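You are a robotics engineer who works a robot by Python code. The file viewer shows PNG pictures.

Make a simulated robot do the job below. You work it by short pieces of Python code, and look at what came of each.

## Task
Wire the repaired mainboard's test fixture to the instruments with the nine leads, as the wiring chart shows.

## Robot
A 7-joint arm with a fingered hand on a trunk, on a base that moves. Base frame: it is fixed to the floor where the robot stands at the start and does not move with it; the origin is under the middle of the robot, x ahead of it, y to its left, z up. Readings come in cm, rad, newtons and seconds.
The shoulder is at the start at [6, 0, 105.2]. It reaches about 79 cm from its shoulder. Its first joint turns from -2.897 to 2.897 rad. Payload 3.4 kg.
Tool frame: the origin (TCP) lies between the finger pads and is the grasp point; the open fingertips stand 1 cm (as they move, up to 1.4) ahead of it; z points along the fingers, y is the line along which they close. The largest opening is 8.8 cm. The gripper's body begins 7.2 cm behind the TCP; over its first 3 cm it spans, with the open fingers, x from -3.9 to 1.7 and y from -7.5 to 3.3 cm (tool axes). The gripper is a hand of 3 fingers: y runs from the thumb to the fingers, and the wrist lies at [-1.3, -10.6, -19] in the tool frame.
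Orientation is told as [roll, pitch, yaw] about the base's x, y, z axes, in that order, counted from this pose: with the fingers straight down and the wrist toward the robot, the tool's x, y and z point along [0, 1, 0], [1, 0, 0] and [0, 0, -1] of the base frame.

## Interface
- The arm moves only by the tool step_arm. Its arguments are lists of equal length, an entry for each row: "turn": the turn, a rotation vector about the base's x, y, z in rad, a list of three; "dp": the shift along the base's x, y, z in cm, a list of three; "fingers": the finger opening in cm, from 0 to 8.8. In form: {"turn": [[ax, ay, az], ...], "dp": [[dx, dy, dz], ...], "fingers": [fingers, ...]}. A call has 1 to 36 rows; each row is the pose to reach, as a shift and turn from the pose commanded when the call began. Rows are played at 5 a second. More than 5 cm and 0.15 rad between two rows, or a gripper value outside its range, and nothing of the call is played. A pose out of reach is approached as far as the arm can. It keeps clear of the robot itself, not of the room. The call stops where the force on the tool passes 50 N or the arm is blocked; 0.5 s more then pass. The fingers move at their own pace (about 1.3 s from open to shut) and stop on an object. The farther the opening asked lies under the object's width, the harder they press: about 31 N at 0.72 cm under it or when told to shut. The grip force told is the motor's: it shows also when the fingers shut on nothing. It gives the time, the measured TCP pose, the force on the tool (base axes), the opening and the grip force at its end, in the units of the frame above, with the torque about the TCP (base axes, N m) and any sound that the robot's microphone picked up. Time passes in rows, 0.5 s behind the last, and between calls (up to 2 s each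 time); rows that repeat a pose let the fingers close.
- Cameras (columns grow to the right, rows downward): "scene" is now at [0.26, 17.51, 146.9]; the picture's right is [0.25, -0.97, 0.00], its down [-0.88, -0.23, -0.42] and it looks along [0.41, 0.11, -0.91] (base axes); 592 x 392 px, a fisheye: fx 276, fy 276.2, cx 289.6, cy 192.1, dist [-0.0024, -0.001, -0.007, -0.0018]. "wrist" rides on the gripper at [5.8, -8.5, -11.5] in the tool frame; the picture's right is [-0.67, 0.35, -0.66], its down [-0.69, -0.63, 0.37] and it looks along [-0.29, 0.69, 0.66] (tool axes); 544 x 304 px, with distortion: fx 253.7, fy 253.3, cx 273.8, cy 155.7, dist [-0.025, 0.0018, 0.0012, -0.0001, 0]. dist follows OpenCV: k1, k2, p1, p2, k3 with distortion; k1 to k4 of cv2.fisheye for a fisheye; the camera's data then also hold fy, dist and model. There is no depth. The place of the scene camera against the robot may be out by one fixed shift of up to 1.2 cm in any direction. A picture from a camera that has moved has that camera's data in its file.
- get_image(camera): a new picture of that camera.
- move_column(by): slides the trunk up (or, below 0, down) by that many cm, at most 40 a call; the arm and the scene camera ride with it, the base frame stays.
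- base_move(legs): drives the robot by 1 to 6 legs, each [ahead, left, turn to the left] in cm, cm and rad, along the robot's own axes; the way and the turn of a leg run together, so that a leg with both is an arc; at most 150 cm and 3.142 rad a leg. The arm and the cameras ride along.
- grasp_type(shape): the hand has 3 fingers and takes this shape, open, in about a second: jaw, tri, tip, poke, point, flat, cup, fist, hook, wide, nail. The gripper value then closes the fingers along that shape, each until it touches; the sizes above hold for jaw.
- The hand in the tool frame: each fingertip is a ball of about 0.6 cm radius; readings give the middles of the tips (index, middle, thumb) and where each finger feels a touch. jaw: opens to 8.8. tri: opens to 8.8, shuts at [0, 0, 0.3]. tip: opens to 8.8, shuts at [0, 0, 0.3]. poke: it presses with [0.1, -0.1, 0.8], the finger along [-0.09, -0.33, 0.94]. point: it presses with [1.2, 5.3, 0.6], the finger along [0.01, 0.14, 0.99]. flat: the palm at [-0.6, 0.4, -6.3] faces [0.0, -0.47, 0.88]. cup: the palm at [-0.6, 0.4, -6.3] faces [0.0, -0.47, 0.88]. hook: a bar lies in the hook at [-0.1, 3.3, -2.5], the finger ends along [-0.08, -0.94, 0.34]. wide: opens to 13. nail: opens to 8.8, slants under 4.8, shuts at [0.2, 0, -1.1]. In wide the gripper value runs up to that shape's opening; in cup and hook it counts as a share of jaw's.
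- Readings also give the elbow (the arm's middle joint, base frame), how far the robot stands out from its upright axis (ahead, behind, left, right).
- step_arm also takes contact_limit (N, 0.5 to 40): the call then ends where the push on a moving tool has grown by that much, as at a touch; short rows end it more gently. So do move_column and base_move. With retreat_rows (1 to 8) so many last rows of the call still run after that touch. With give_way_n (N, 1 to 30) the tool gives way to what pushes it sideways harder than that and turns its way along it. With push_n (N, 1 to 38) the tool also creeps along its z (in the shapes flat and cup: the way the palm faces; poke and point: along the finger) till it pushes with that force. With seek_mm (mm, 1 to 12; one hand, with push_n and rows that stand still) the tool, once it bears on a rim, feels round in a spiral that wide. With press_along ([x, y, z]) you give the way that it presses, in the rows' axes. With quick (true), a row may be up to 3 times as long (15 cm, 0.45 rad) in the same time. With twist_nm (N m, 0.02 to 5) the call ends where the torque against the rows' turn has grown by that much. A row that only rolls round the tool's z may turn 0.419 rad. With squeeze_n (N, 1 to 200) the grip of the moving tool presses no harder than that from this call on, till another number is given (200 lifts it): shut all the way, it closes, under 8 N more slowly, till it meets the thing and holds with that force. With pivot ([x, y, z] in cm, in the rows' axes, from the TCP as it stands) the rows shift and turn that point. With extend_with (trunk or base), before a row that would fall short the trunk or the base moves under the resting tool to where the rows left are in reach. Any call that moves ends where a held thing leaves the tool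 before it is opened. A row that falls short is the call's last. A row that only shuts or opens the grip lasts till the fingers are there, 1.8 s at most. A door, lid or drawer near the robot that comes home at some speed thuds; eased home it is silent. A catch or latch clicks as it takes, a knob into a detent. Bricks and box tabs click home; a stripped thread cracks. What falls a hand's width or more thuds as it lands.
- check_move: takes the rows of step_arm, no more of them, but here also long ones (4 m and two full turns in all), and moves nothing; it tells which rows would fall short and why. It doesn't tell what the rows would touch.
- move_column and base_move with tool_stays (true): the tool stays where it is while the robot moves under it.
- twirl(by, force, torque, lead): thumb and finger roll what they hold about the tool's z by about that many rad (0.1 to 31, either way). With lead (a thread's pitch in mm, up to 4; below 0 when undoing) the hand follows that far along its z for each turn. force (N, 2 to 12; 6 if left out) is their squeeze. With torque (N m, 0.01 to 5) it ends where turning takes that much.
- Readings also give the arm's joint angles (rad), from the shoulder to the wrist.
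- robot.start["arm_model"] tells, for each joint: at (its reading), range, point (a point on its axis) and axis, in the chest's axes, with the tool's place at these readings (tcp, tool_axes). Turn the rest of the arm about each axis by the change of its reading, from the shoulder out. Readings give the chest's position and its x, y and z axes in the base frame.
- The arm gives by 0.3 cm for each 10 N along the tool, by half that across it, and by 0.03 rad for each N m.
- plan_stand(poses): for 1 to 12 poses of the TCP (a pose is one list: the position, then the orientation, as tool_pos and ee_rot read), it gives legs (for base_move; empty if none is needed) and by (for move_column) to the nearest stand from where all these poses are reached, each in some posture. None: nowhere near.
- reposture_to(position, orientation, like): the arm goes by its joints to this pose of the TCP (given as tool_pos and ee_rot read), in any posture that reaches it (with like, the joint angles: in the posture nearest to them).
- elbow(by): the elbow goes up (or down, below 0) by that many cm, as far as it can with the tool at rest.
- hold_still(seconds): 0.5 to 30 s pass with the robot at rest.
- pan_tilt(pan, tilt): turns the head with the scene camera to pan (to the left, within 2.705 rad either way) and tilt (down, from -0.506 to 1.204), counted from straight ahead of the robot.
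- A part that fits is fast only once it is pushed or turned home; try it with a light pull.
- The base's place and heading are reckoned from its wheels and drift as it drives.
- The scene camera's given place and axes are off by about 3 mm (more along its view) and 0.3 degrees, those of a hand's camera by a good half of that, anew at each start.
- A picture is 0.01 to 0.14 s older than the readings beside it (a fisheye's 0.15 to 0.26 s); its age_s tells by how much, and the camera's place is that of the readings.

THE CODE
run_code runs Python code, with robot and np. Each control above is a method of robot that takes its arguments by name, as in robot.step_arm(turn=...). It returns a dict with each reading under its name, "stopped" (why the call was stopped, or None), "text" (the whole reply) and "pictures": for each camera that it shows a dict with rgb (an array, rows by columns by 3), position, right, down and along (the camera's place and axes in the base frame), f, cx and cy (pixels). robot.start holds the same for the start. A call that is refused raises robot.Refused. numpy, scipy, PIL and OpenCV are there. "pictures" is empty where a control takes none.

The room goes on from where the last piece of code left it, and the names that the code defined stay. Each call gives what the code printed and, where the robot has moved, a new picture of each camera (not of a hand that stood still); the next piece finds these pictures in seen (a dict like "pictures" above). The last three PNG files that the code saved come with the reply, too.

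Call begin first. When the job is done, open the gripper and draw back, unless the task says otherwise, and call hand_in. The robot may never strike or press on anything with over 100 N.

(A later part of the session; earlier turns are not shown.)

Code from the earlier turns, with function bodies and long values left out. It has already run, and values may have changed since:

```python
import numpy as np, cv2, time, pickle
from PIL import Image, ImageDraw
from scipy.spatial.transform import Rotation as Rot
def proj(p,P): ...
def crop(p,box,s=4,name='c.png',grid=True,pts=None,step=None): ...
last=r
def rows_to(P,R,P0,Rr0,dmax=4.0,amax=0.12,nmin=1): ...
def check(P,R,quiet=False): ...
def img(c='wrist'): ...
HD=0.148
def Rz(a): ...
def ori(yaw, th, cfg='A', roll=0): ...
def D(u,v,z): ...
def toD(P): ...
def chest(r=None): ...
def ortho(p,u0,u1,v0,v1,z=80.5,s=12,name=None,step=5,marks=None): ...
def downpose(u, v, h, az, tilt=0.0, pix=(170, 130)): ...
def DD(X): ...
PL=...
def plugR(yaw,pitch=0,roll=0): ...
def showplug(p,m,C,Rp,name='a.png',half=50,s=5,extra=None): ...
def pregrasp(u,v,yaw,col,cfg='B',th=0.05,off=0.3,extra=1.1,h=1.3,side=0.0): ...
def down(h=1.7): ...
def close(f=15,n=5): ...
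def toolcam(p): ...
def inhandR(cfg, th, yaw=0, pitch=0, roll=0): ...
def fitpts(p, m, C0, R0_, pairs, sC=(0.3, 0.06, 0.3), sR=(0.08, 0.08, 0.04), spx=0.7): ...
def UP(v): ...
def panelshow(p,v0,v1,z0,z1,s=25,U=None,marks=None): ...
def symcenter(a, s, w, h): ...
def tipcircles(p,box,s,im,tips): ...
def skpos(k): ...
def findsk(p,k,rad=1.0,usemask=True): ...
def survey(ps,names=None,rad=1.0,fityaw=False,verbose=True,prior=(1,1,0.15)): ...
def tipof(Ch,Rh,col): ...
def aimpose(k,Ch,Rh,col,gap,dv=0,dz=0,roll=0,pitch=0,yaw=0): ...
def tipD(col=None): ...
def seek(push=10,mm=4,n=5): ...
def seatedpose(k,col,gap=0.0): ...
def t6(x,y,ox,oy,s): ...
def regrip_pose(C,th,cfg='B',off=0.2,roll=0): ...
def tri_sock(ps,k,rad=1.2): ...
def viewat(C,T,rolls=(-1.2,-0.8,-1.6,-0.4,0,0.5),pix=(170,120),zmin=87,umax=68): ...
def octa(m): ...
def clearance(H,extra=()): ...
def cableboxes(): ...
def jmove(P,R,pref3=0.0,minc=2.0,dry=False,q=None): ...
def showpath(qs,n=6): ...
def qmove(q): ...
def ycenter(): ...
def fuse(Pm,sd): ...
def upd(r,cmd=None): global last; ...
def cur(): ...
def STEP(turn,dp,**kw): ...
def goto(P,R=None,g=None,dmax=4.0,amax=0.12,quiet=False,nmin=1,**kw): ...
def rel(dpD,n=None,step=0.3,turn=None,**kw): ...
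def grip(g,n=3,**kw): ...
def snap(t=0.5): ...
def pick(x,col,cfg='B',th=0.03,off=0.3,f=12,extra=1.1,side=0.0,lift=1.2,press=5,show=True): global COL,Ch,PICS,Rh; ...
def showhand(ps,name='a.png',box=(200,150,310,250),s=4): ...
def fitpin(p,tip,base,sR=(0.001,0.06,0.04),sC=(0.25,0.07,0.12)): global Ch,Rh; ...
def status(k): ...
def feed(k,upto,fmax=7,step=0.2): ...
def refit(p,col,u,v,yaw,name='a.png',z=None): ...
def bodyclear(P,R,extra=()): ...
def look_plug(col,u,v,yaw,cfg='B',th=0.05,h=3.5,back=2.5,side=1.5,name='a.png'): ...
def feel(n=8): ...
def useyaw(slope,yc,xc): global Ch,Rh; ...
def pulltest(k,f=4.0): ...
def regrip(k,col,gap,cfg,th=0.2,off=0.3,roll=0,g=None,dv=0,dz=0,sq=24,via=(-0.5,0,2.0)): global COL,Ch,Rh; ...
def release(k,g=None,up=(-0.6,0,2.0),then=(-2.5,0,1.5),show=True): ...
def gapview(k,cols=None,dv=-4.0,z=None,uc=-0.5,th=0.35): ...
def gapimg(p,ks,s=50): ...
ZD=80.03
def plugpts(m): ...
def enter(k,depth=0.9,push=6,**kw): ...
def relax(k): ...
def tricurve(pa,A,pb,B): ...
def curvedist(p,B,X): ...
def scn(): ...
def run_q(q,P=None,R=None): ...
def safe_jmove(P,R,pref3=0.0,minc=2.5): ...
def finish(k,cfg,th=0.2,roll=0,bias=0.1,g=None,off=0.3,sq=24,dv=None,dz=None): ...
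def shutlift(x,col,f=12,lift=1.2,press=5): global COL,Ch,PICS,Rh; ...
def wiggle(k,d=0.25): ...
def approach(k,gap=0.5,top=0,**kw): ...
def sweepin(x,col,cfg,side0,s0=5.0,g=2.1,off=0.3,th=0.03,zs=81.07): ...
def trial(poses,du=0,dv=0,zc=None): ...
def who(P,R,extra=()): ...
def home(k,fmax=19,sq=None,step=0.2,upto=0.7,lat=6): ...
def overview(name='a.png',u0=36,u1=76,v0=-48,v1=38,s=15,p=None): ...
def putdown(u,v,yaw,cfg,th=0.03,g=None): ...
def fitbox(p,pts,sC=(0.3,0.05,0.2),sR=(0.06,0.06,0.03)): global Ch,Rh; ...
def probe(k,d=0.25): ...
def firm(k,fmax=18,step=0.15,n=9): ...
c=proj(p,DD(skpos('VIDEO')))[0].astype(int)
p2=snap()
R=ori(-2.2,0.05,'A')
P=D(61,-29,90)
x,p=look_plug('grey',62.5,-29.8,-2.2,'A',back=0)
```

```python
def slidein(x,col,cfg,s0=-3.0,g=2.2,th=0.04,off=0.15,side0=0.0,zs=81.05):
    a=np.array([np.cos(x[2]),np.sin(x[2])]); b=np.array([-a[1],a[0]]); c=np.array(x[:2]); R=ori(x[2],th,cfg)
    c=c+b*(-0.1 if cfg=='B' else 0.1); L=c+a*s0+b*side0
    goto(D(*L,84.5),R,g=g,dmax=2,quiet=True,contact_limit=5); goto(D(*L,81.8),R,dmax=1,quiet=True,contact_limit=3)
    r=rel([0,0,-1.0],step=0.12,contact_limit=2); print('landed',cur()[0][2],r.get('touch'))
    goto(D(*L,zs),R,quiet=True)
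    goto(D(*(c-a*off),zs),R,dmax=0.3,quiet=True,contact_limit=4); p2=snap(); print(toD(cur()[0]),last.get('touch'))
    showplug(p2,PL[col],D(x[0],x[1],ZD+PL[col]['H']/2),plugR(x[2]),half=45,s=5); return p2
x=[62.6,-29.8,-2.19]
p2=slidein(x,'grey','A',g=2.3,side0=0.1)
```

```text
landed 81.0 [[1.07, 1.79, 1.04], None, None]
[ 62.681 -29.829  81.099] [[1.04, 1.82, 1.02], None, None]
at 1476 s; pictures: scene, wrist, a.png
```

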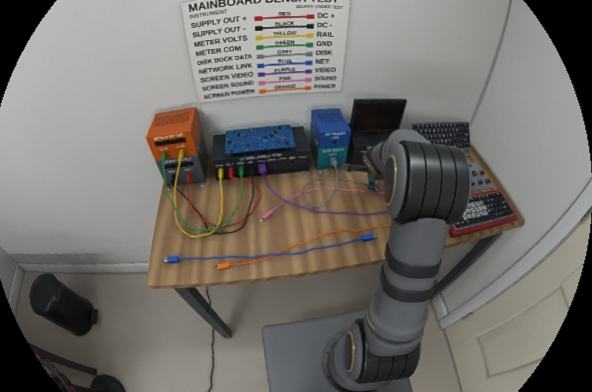

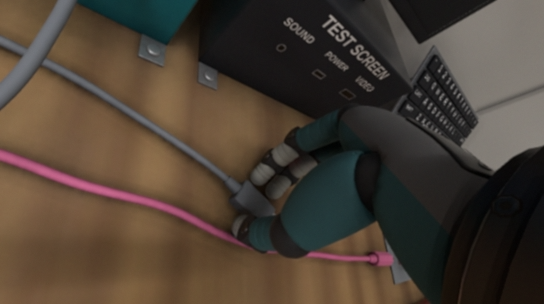

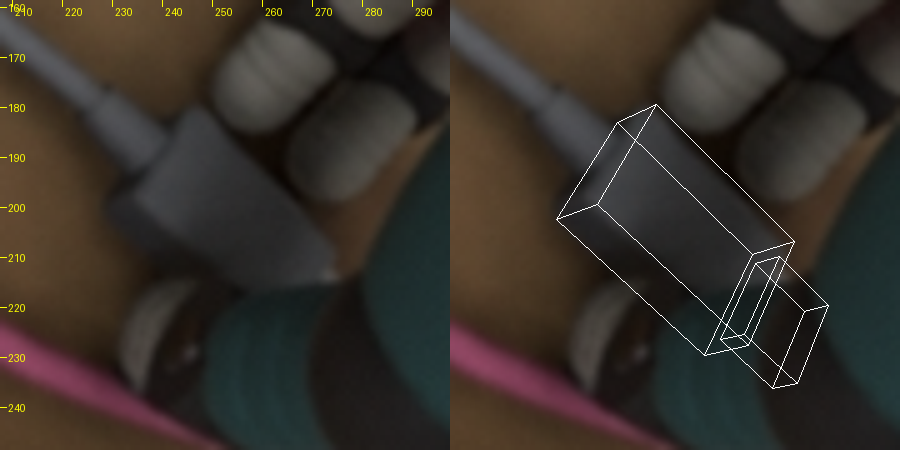

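```python
pc=shutlift(x,'grey',f=14)
ims=[]
for tgt,yaw in (((59,-31,86),-2.2),((50,-34,91),-2.1),((44,-36,96),-2.0)):
    R=ori(yaw,0.04,'A'); c=check(D(*tgt),R,True)['text'][:80]
    if 'every row' not in c: print(c); break
    goto(D(*tgt),R,dmax=1.2,contact_limit=3); ims.append(np.array(crop(img('scene'),(260,130,440,270),3,None,grid=False)))
Image.fromarray(np.hstack(ims)).save('b.png'); print(last['touch'])
```

```text
pressed z 81.1 [-0.16, 0.42, 4.6] [[1.1, 1.83, 0.99], None, [0.32, -2.07, 0.99]]
shut w 0.94 13.7 [-0.71, 1.09, 6.16] [[0.64, 0.55, 0.28], [-0.73, 0.48, 0.24], [0.11, -1.33, 0.55]] [[0.65, 0.91, 0.29], [-0.62, 0.8, 0.26], [0.02, -1.5, 0.28]]
by desk fit [0.1   0.099 0.636]
lifted w 0.8 14.2 [[0.67, 0.64, 0.35], [-0.78, 0.5, 0.35], [-0.01, -1.03, 0.33]] [[0.69, 1.09, 0.29], [-0.82, 0.93, 0.22], [-0.04, -1.43, 0.31]] None
at [ 58.86 -31.06  86.08] q [0.297, 0.201, -0.065, 2.014, -0.565, 0.354, 0.737] F [-0.4 -0.5 -0.2] w 0.8
at [ 50.05 -33.97  90.96] q [0.468, -0.12, -0.124, 2.211, -0.01, 0.403, -0.068] F [ 0.5  0.5 -0.1] w 0.83
at [ 43.88 -35.92  96.07] q [0.487, -0.319, -0.295, 2.206, 0.171, 0.63, -0.492] F [ 0.2 -0.1 -0.2] w 0.78
[[0.67, 0.56, 0.25], [-0.66, 0.46, 0.29], [-0.02, -1.09, 0.23]]
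at 1493 s; pictures: scene, wrist, a.png, b.png
```

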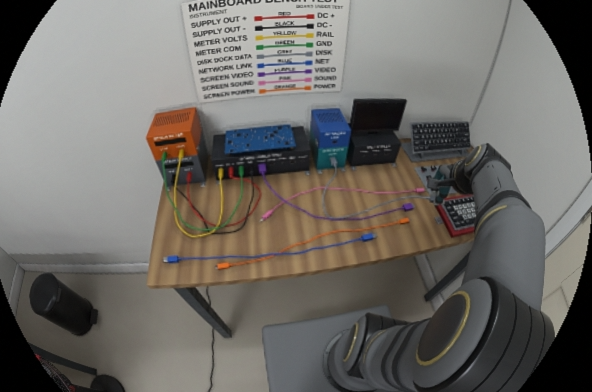

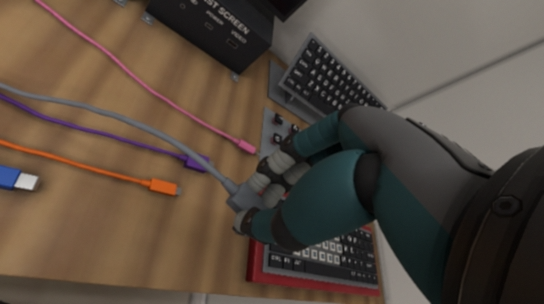

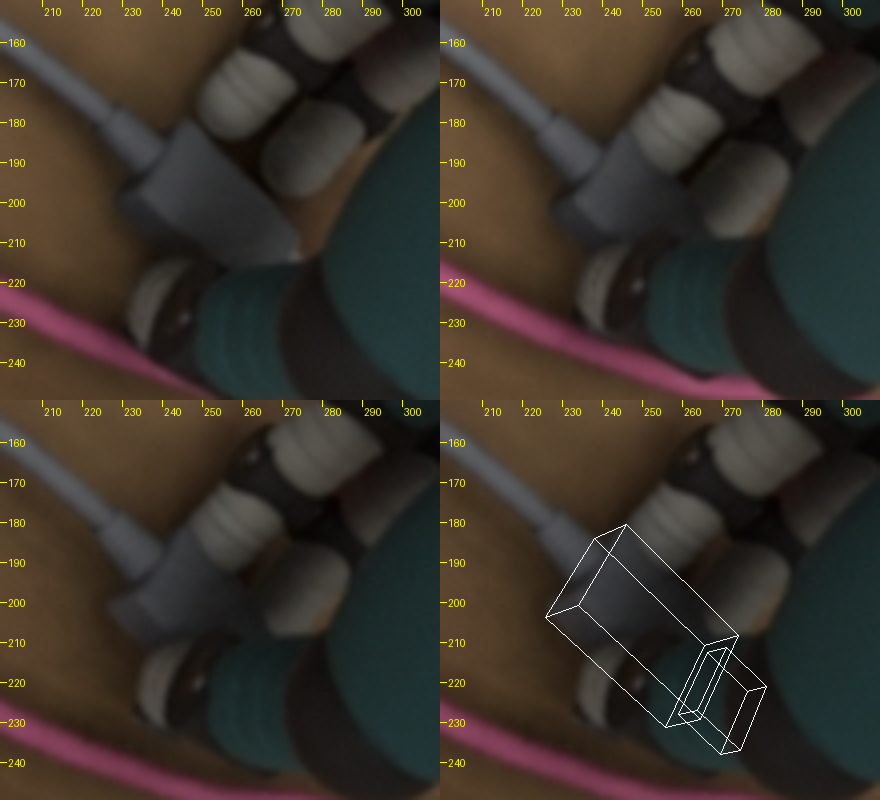

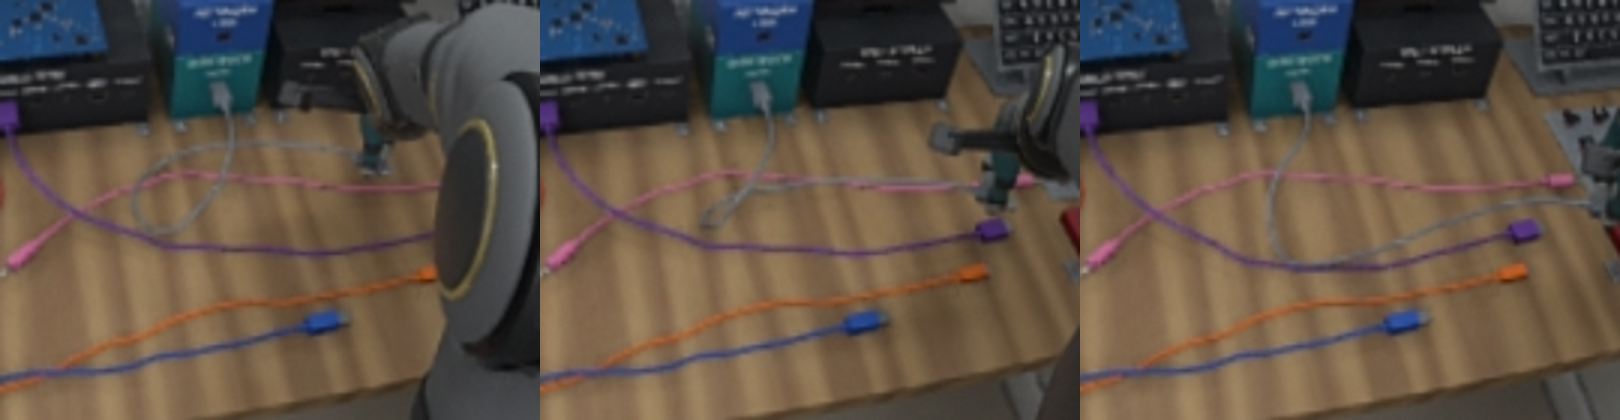

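```python
ims=[]
for tgt,yaw in (((46,-28,110),-1.5),((48,-15,113),-0.8),((49,-6,104),-0.1),((52,-4,92),0.4)):
    R=ori(yaw,0.04,'A'); c=check(D(*tgt),R,True)['text'][:120]
    if 'every row' not in c: print(c); break
    goto(D(*tgt),R,dmax=2,amax=0.1); ims.append(np.array(crop(img('scene'),(230,110,410,300),2,None,grid=False)))
Image.fromarray(np.hstack(ims)).save('b.png'); print(last['touch'])
```

```text
at [ 46.09 -27.84 110.01] q [0.29, -0.356, -0.3, 1.782, 0.272, 1.178, -0.723] F [ 0.6  0.8 -0.5] w 0.86
at [ 47.99 -14.98 112.98] q [0.038, -0.286, -0.267, 1.635, 0.473, 1.429, -1.072] F [ 1.  -0.  -0.2] w 0.86
at [ 48.94  -6.12 104.02] q [-0.133, -0.105, -0.241, 1.765, 0.625, 1.47, -1.653] F [ 0.   0.  -0.4] w 0.86
at [52.45 -4.26 91.79] q [-0.143, 0.278, -0.192, 1.71, 0.637, 1.47, -2.21] F [-0.4  0.1 -0.8] w 0.76
[[0.62, 0.62, 0.26], [-0.66, 0.54, 0.26], [0.1, -1.1, 0.31]]
at 1501 s; pictures: scene, wrist, b.png
```

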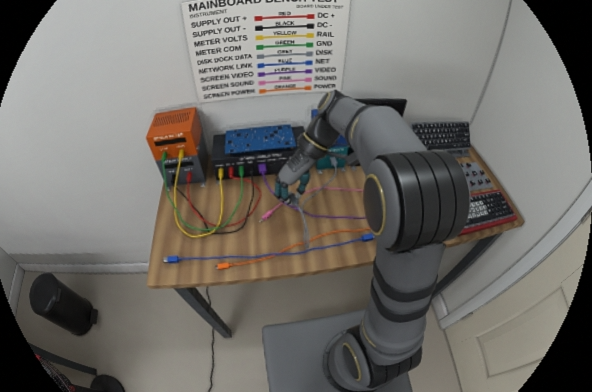

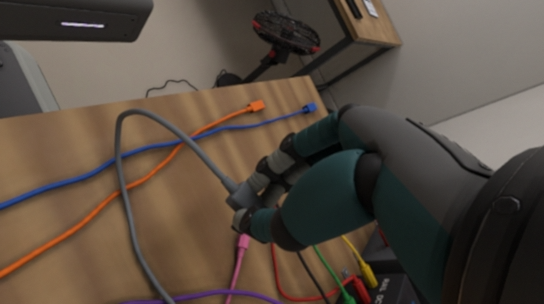

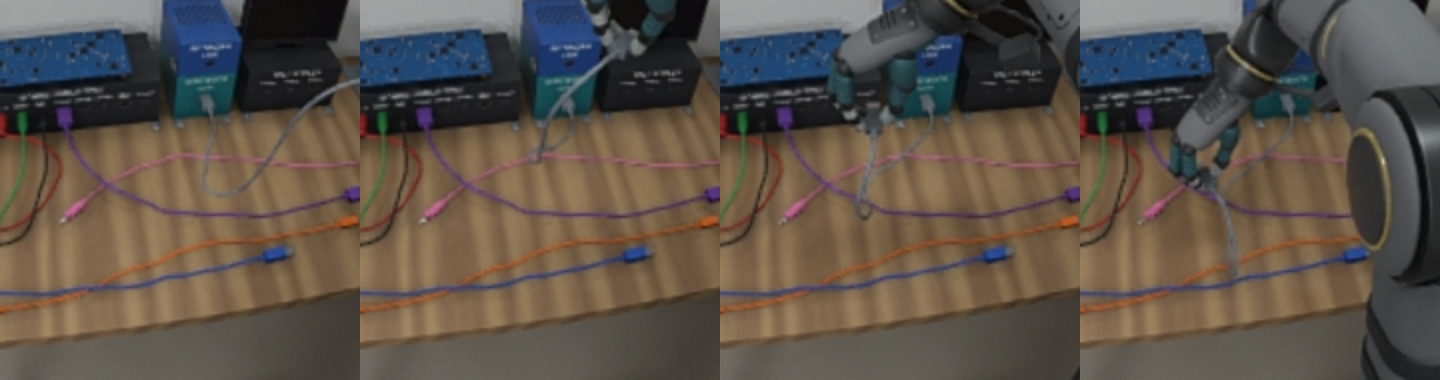

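```python
R=ori(0.6,0.04,'A'); print(check(D(49.7,6,81),R,True)['text'][:100])
goto(D(50.5,4,88),ori(0.55,0.04,'A'),dmax=1.5); goto(D(49.7,6,84),R,dmax=1.0,contact_limit=4)
p=putdown(49.7,6,0.6,'A',th=0.04); rel([-1,-1,6],step=2); p=snap(); ortho(p,38,66,-18,18,z=80.5,s=22,name='a.png')
```

```text
every row is in reach
fingertips at the last pose, as now bent (base frame): [[61.0, 17.7, 80.8], [6
at [50.27  4.11 88.07] q [-0.267, 0.325, -0.073, 1.772, 0.663, 1.328, -2.194] F [ 0.2 -0.  -0.1] w 0.76
at [49.66  6.1  84.04] q [-0.291, 0.412, -0.037, 1.785, 0.668, 1.244, -2.253] F [-0.4 -0.1 -0.4] w 0.76
down z 81.05 True
at 1517 s; pictures: scene, wrist, a.png
```

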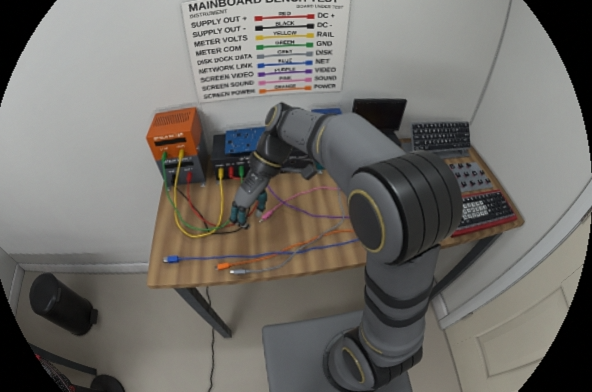

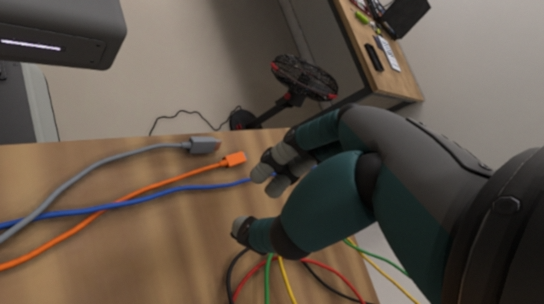

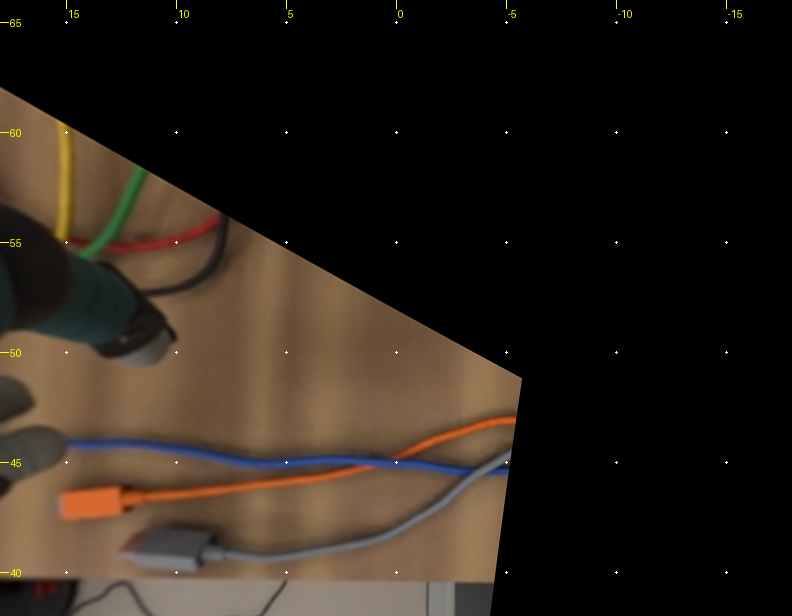

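```python
ps=[(D(41,10,81),ori(1.55,0.04,'B')),(D(39.5,7.8,84.5),ori(1.55,0.04,'B')),(D(41,10,90),ori(1.55,0.04,'B'))]
for zc in (96,90,84,78): print(zc,trial(ps,0,0,zc))
P,R=downpose(43,8,108.5,-0.8); print(trial([(P,R)]))
rel([0,0,4],step=2); safe_jmove(P,R); p=snap()
ortho(p,37,50,2,18,z=80.4,s=60,name='a.png',step=1)
```

```text
96 [(0.07, 0.58), None, (0.19, 0.79)]
90 [(0.14, 0.71), (0.1, 0.82), (0.32, 0.95)]
84 [(0.25, 0.87), (0.25, 0.98), (0.49, 1.11)]
78 [(0.4, 1.03), (0.43, 1.15), (0.7, 1.27)]
[(0.24, 0.85)]
  at [41.4 10.7 93.2] [-0.726, -0.344, 0.038, 2.318, -0.096, 0.846, 2.389]
at 1525 s; pictures: scene, wrist, a.png
```

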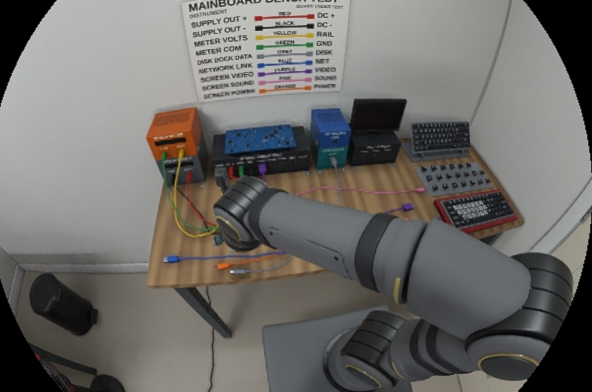

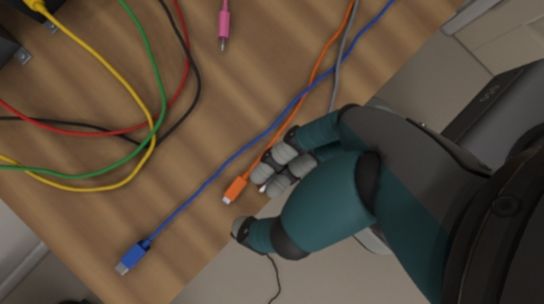

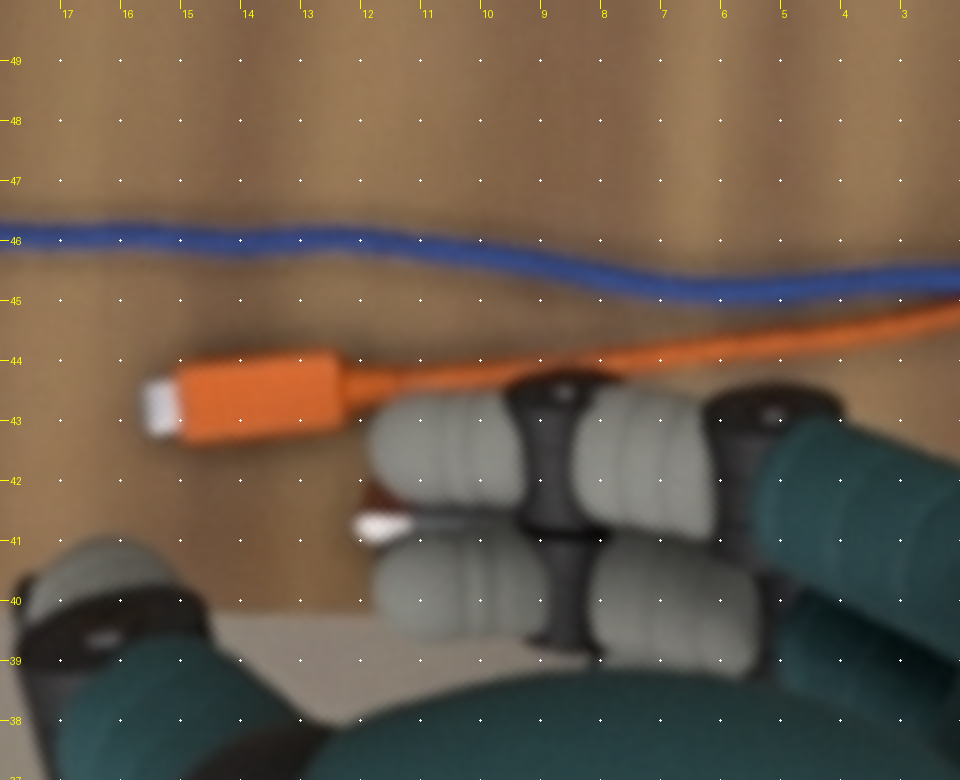

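```python
r=upd(robot.move_column(by=-13,tool_stays=True)); print(toD(chest()[0]),r['stopped'])
R=ori(1.55,0.04,'B'); P=D(40,7,90); safe_jmove(P,R)
x,p=look_plug('grey',41.3,9.8,1.55,'B')
```

```text
[ 10.6   -12.651  83.22 ] None
  at [39.9  7.  90. ] [-0.955, -0.496, 0.0, 2.14, -0.557, 1.131, 1.131]
clear 9.0
fit [41.521  9.662  1.579] 0.218 [-0.92, -0.476, 0.035, 2.3, -0.595, 0.976, 1.251]
at 1533 s; pictures: scene, wrist, a.png
```

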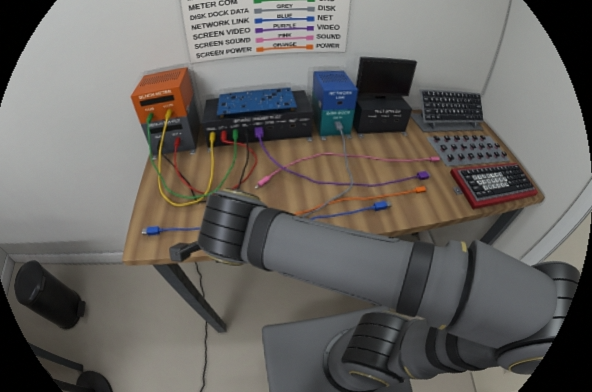

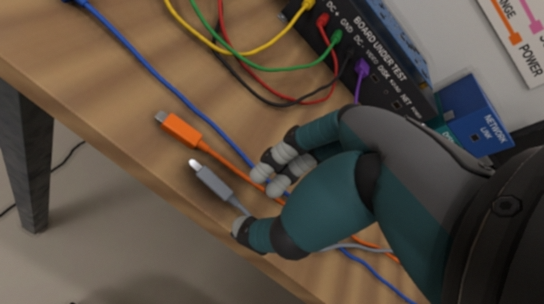

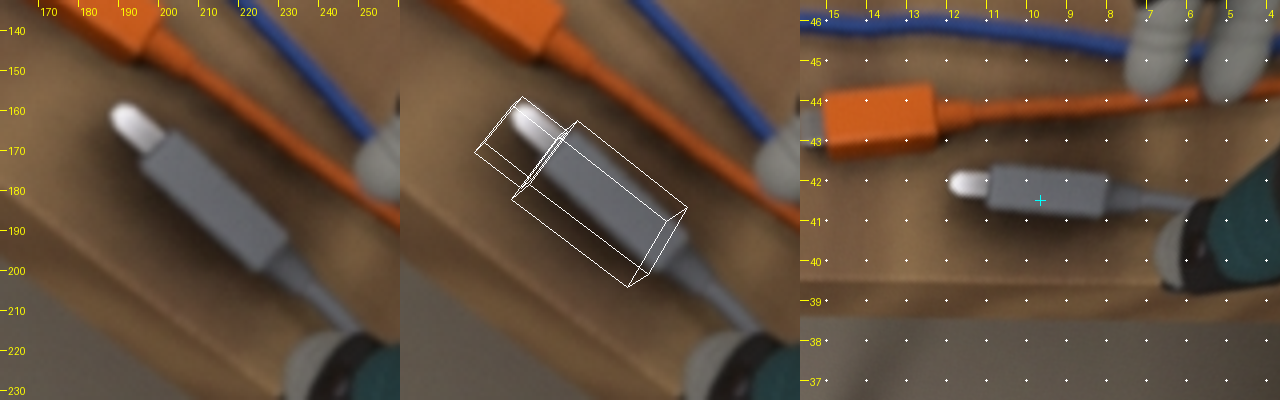

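```python
R=ori(1.53,0.0,'B'); grip(3.0,3); fy=np.mean([last['fingertips'][0][1],last['fingertips'][1][1]]); print(last['fingertips'])
def ball(u,h,v=9.7): return D(u-fy,v,ZD+h+0.3)
goto(ball(42.3,4.0),R,dmax=1,quiet=True,contact_limit=4); goto(ball(42.3,2.2),R,dmax=0.4,quiet=True,contact_limit=2.5); ps=[snap()]
for u,h in ((41.6,2.05),(41.1,1.75)):
    r=STEP(*rows_to(ball(u,h),R,*cur(),0.2,0.1,1)[::-1],contact_limit=3); ps.append(snap()); print(toD(cur()[0]),r['stopped'],last.get('touch'),last['contact_force'])
Image.fromarray(np.hstack([np.array(crop(q,(200,130,320,250),4,None)) for q in ps])).save('a.png')
```

```text
[[0.86, 1.98, 0.3], [-0.71, 1.98, 0.22], [0.05, -2.09, 0.22]]
[39.759  9.639 82.396] None None [0.3, 0.7, 0.3]
[38.981  9.621 81.986] None None [0.0, -1.2, -0.1]
at 1541 s; pictures: scene, wrist, a.png
```

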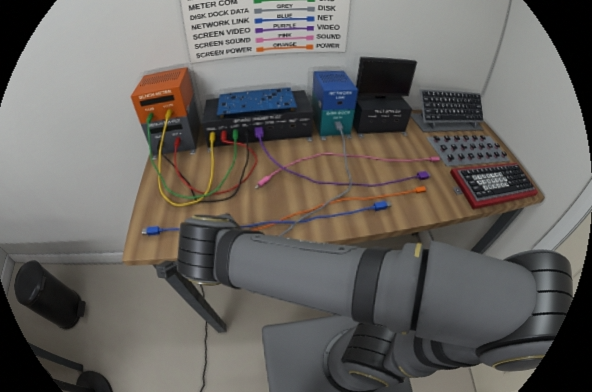

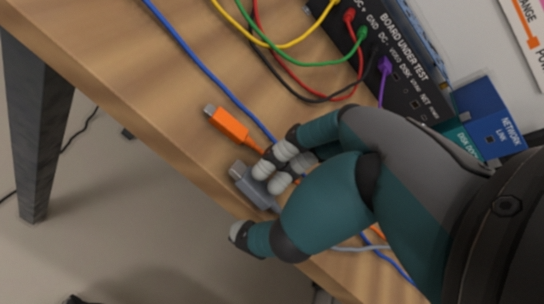

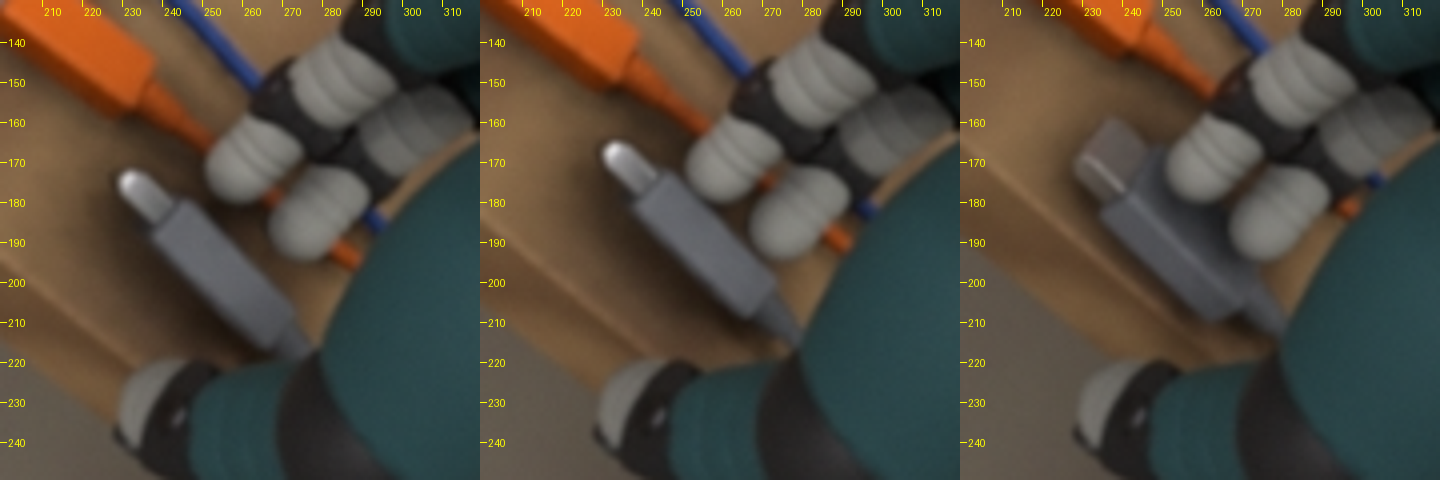

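```python
r=rel([0,0,-0.5],step=0.1,contact_limit=1.5); print(toD(cur()[0]),last.get('touch'),r['stopped']); pa=snap()
r=rel([0.0,0,2.5],step=0.5); rel([0.5,-2,0],step=0.6); p=snap()
x=refit(p,'grey',40.8,9.6,1.55); crop(pa,(200,130,320,250),5,'b.png')
```

```text
[38.947  9.69  81.889] [[0.99, 2.09, 1.04], None, None] stopped in row 4: the force on the tool changed by as much as was asked; the commanded pose now lies on the row's line, as far along as the tool got
fit [41.244  9.661  1.489] 0.223 [-0.902, -0.443, 0.091, 2.278, -0.593, 1.025, 1.269]
at 1546 s; pictures: scene, wrist, a.png, b.png
```

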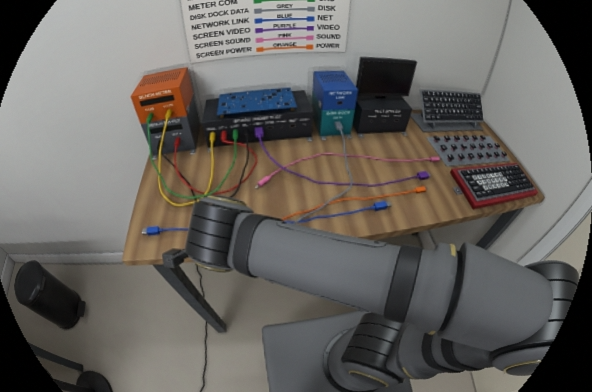

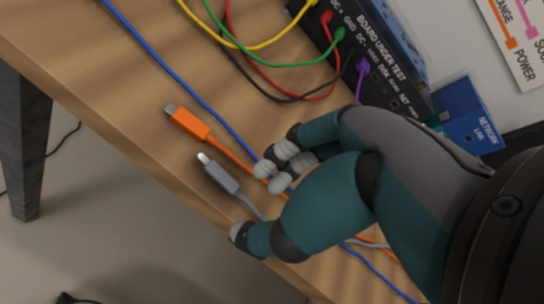

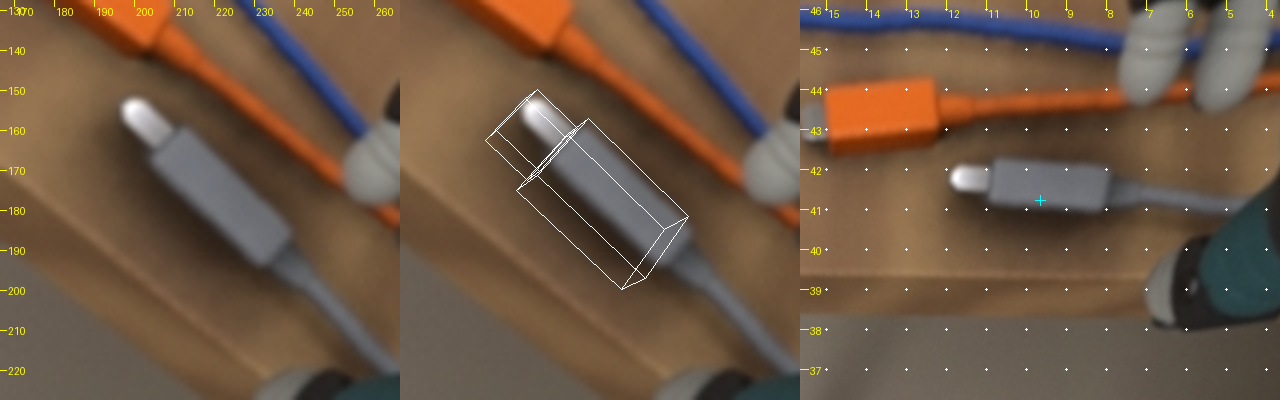

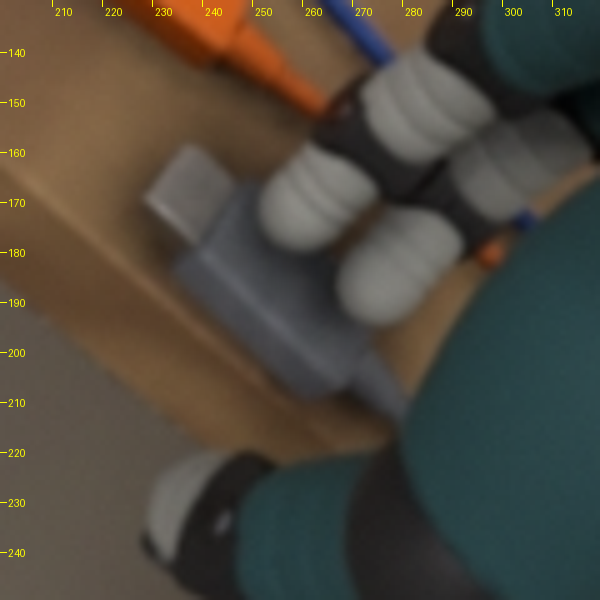

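```python
m=PL['grey']
def fitworld(p,col,C0,R0,pts,sC=(1,1,0.3),sR=(0.5,0.1,0.2)):
    m=PL[col]; L,W,H,TL,TW,TH=m['L']/2,m['W']/2,m['H']/2,m['TL'],m['TW']/2,m['TH']/2
    def pt(n):
        if n[0]=='t': return (L+TL,TW*(1 if n[1]=='l' else -1),TH*(1 if n[2]=='u' else -1))
        return (L*(1 if n[0]=='f' else -1),W*(1 if n[1]=='l' else -1),H*(1 if n[2]=='u' else -1))
    return fitpts(p,m,C0,R0,[(pt(n),px) for n,px in pts.items()],sC=sC,sR=sR)
C1,R1=fitworld(pa,'grey',D(40.8,9.6,ZD+0.45),plugR(1.55),dict(tru=(237.5,158),tlu=(228.5,169),flu=(239.5,179),fld=(234,183),bld=(262,209.5),blu=(269,205)),sC=(1,1,0.08),sR=(0.2,0.05,0.2))
print('flat',toD(C1),Rot.from_matrix(Rz(-HD)@R1).as_euler('xyz'))
a=np.array(showplug(pa,m,C1,R1,None,half=40,s=6))
C2,R2=fitworld(p,'grey',D(41.3,9.6,ZD+0.9),plugR(1.53,0,-1.05) if (plugR(1.53,0,-1.05)[2,1]>0) else plugR(1.53,0,1.05),dict(flu=(211.5,159.5),fld=(204,167),blu=(239.5,185.5),bld=(231,195)),sC=(1,1,0.05),sR=(0.08,0.05,0.2))
print('standing',toD(C2),Rot.from_matrix(Rz(-HD)@R2).as_euler('xyz'))
b=np.array(showplug(p,m,C2,R2,None,half=40,s=6)); Image.fromarray(np.vstack([a,b])).save('a.png')
```

```text
shift [-0.209  0.046 -0.051] turn deg [ 1.747  4.432 -3.489] res [-0.3 -1.1  0.  -0.9  0.6  0.5 -0.3  1.1  0.  -0.3  0.1  0.6]
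flat [40.601  9.677 80.429] [0.028 0.078 1.49 ]
shift [-0.163  0.095  0.002] turn deg [ 0.348 -2.428 -5.448] res [ 0.6 -0.3 -0.6  0.7 -0.2  0.3  0.2 -0.6]
standing [41.152  9.718 80.932] [1.053 0.062 1.446]
at 1546 s; pictures: a.png
```

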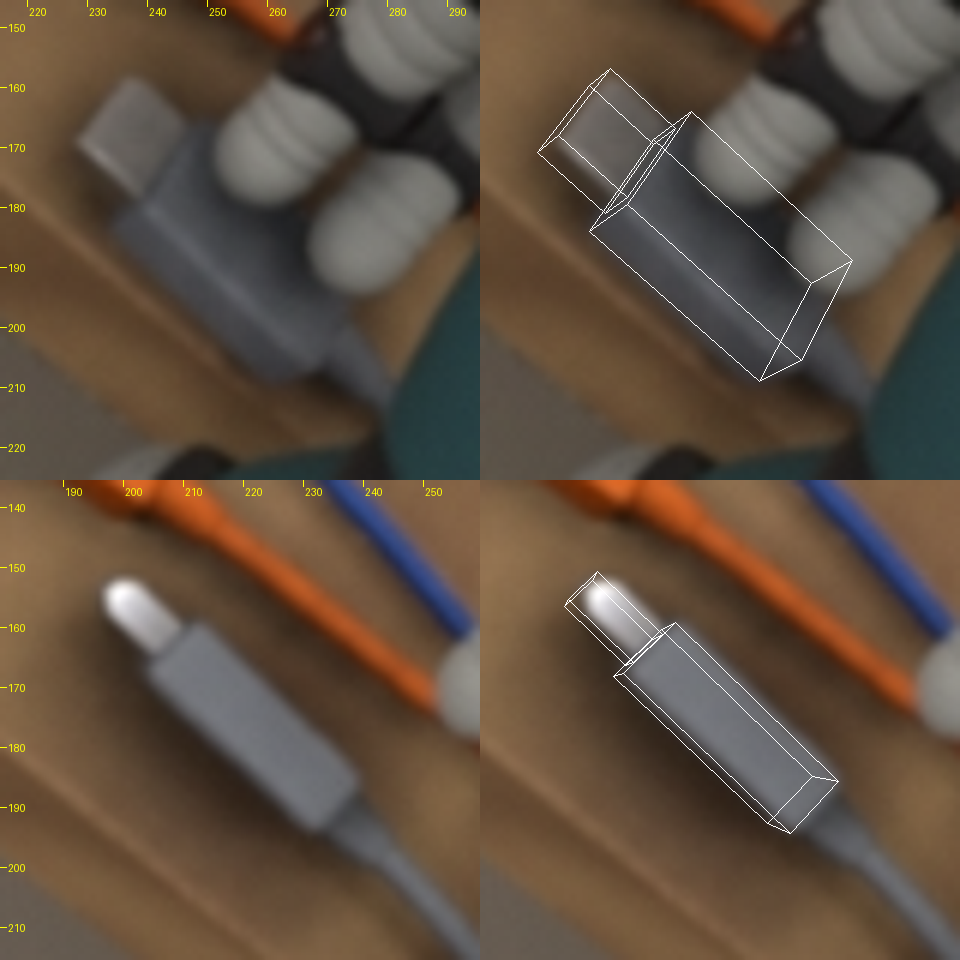

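```python
R=ori(1.48,0.04,'B'); grip(1.3,4); ft=np.mean([upd(robot.hold_still(seconds=0.5))['fingertips'] for i in range(2)],0); print(ft)
TT=np.array([0,ft[2][1],0.27])
def thumbat(u,h,v=9.45): return D(u,v+0.09*(40.6-u),ZD+h)-R@TT
goto(thumbat(41.6,4.0),R,dmax=1,quiet=True,contact_limit=4); goto(thumbat(41.6,2.55),R,dmax=0.4,quiet=True,contact_limit=2.5); ps=[snap()]
for an in (5,15,25,35,44,52):
    u=41.4-2.3*np.sin(np.radians(an)); h=2.3*np.cos(np.radians(an))
    dp,tn=rows_to(thumbat(u,h),R,*cur(),0.2,0.1,1); r=STEP(tn,dp,contact_limit=3); q=snap(); print(an,round(u,2),round(h,2),toD(cur()[0]),bool(r['stopped']),last.get('touch'))
    if an!=5: ps.append(q)
    if r['stopped']: break
ims=[np.array(crop(q,(205,145,315,255),4,None)) for q in ps]
while len(ims)<6: ims.append(ims[-1]*0)
Image.fromarray(np.vstack([np.hstack(ims[:3]),np.hstack(ims[3:6])])).save('a.png')
```

```text
[[ 0.66  1.16  0.29]
 [-0.77  1.32  0.26]
 [-0.08 -1.32  0.12]]
5 41.2 2.29 [42.51   9.228 82.627] False None
15 40.8 2.22 [42.189  9.334 82.442] False None
25 40.43 2.08 [41.792  9.258 82.501] False None
35 40.08 1.88 [41.383  9.448 82.111] False None
44 39.8 1.65 [41.129  9.293 82.038] False None
52 39.59 1.42 [40.837  9.348 81.705] False [None, None, [0.03, -1.18, 0.73]]
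at 1563 s; pictures: scene, wrist, a.png
```

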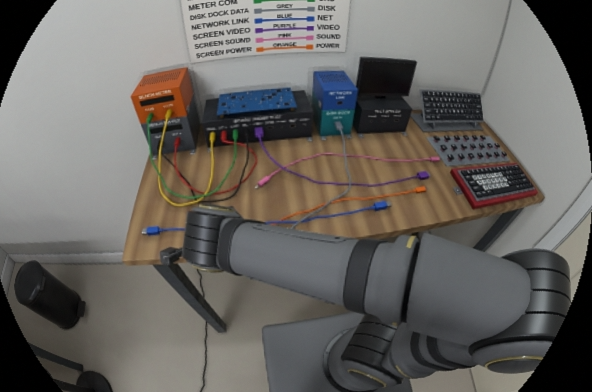

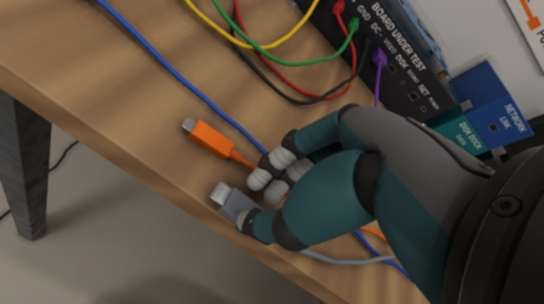

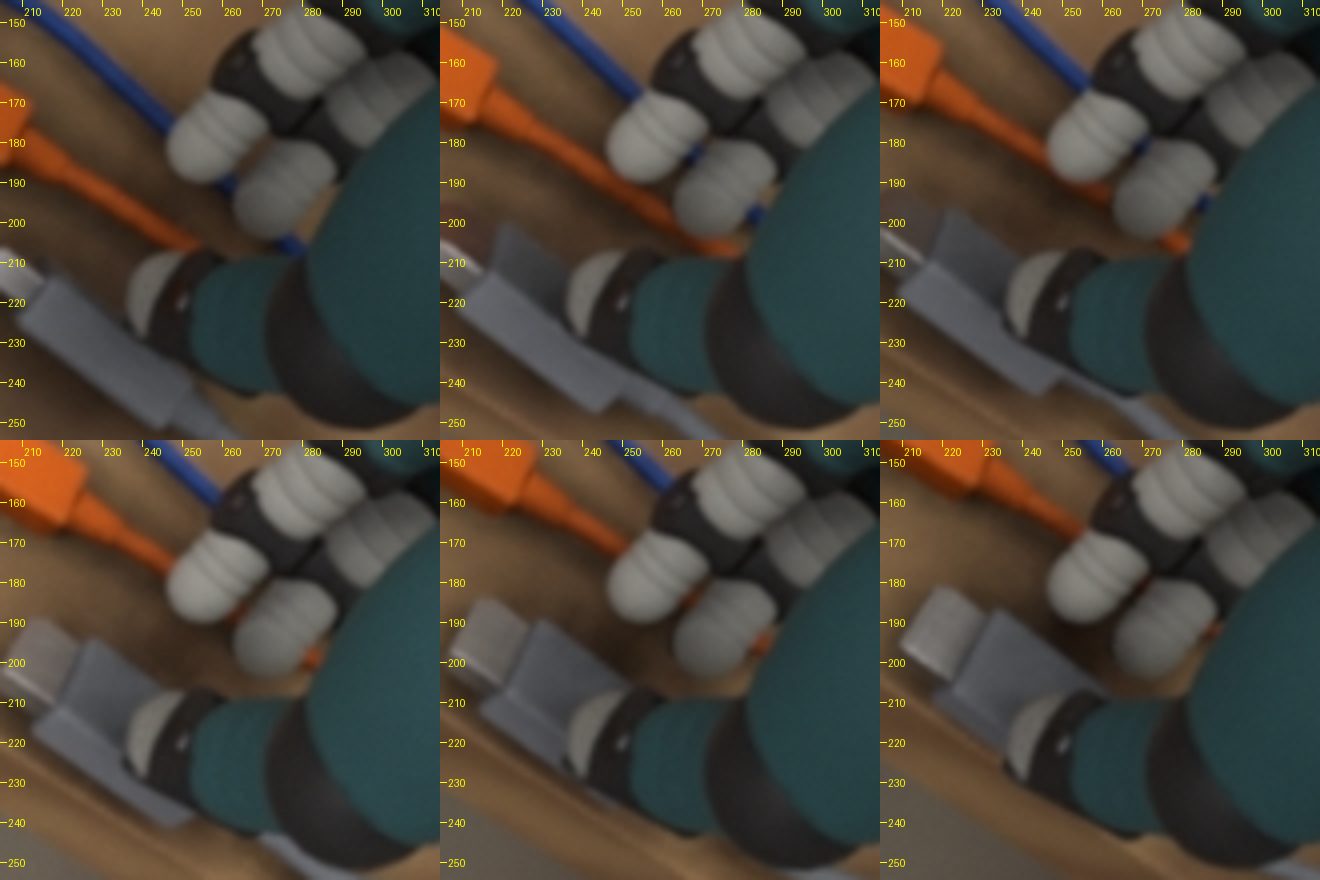

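```python
ps=[]
for d in ([-0.2,0,-0.12],[-0.05,0,-0.2],[0,0,-0.2],[0,0,-0.15]):
    r=rel(d,n=2); q=snap(); ps.append(q); print(toD(cur()[0]),last.get('touch'),last['contact_force'],last['gripper_width'],last['gripper_force'])
    if abs(last['contact_force'][2])>7: break
Image.fromarray(np.hstack([np.array(crop(q,(205,150,295,240),4,None)) for q in ps])).save('a.png')
```

```text
[40.473  9.42  81.679] [None, None, [0.01, -1.18, 0.77]] [-0.2, -0.1, 1.1] 1.44 0.0
[40.495  9.366 81.503] [None, None, [0.03, -1.1, 0.69]] [-0.7, 0.1, 2.3] 1.58 0.0
[40.451  9.556 81.484] [None, None, [0.09, -1.15, 0.65]] [-2.6, -0.6, 5.1] 1.54 0.0
[40.54   9.43  81.159] [None, [-1.03, 1.02, 0.77], None] [0.6, -0.2, 0.9] 1.46 0.0
at 1569 s; pictures: scene, wrist, a.png
```

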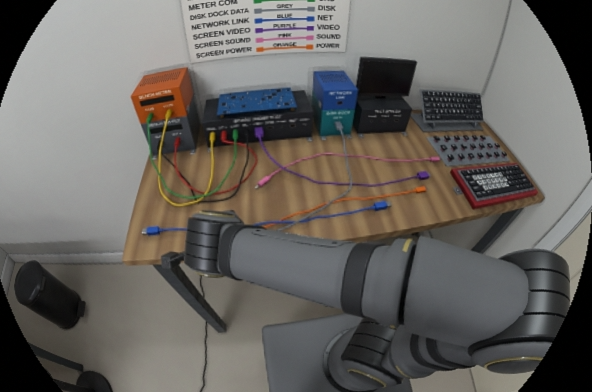

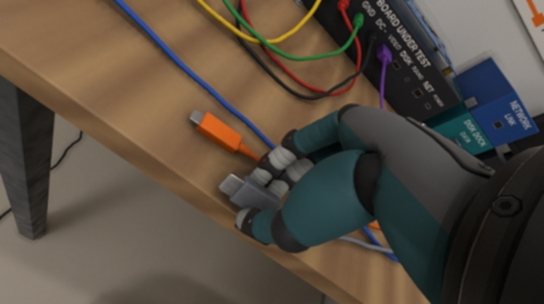

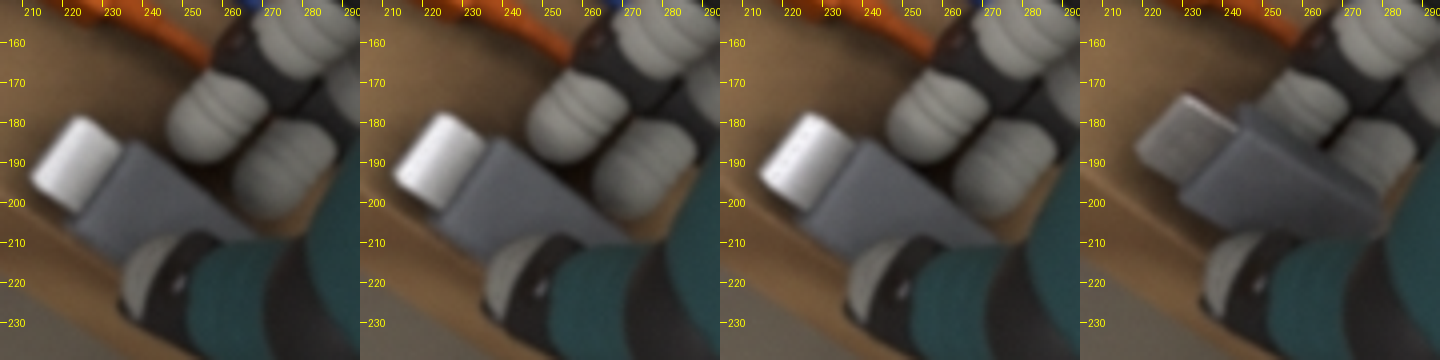

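```python
q=snap()
C3,R3=fitworld(q,'grey',D(40.6,9.6,ZD+0.8),plugR(1.48,0,-0.6),dict(tru=(231.3,173.3),tlu=(218.8,187),fru=(245.8,180.5),frd=(245,175.5),flu=(230,199.5)),sC=(0.5,0.5,0.2),sR=(0.5,0.08,0.15))
print(toD(C3),Rot.from_matrix(Rz(-HD)@R3).as_euler('xyz'),toD(cur()[0]),last['fingertips'])
showplug(q,m,C3,R3,'a.png',half=40,s=8)
```

```text
shift [ 0.323 -0.005 -0.372] turn deg [-20.89   -1.958   6.381] res [-0.8 -0.9 -0.6  0.4  0.6  0.1  1.2 -0.4 -0.2  0.7]
[40.918  9.547 80.458] [-0.962  0.054  1.583] [40.532  9.441 81.148] [[0.66, 1.16, 0.29], [-0.67, 1.3, 0.28], [0.12, -1.24, 0.26]]
at 1570 s; pictures: scene, wrist, a.png
```

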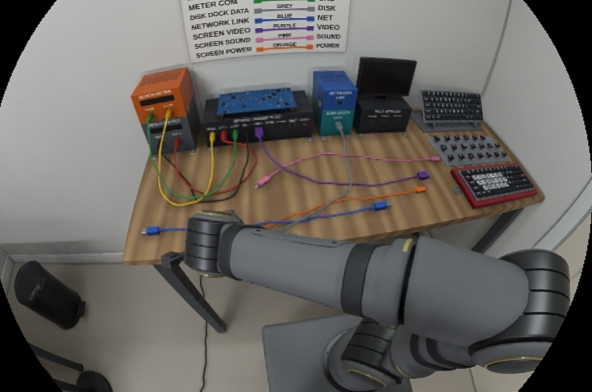

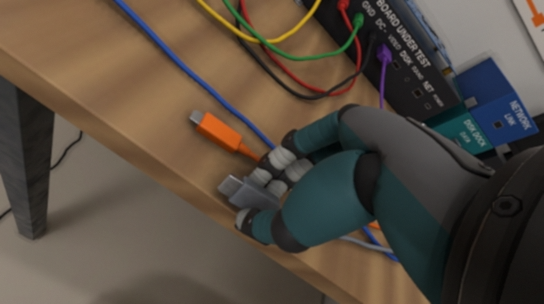

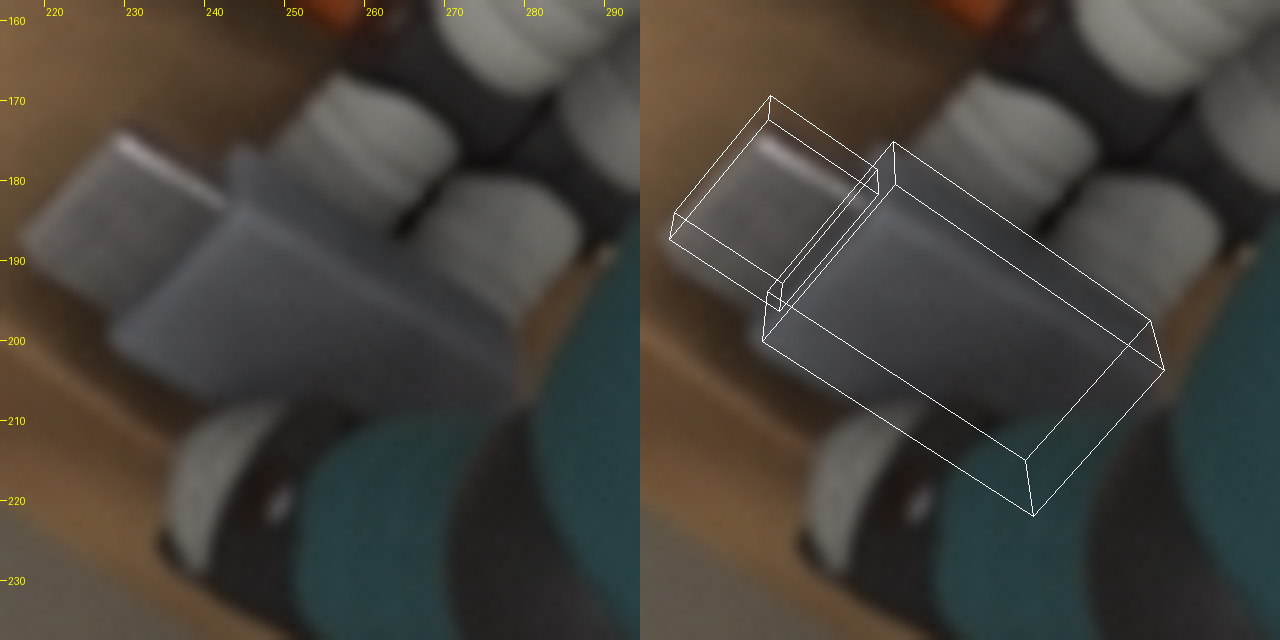

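```python
ps=[]
for g in (1.8,2.3,3.0):
    r=grip(g,3); q=snap(); ps.append(q); print(toD(cur()[0]),last.get('touch'),last['gripper_width'])
Image.fromarray(np.hstack([np.array(crop(q,(205,145,305,245),5,None)) for q in ps])).save('a.png')
```

```text
[40.608  9.449 81.119] [None, [-1.09, 1.35, 0.91], None] 1.91
[40.618  9.465 81.084] [None, [-1.12, 1.56, 0.97], None] 2.42
[40.573  9.49  81.004] None 3.05
at 1574 s; pictures: scene, wrist, a.png
```

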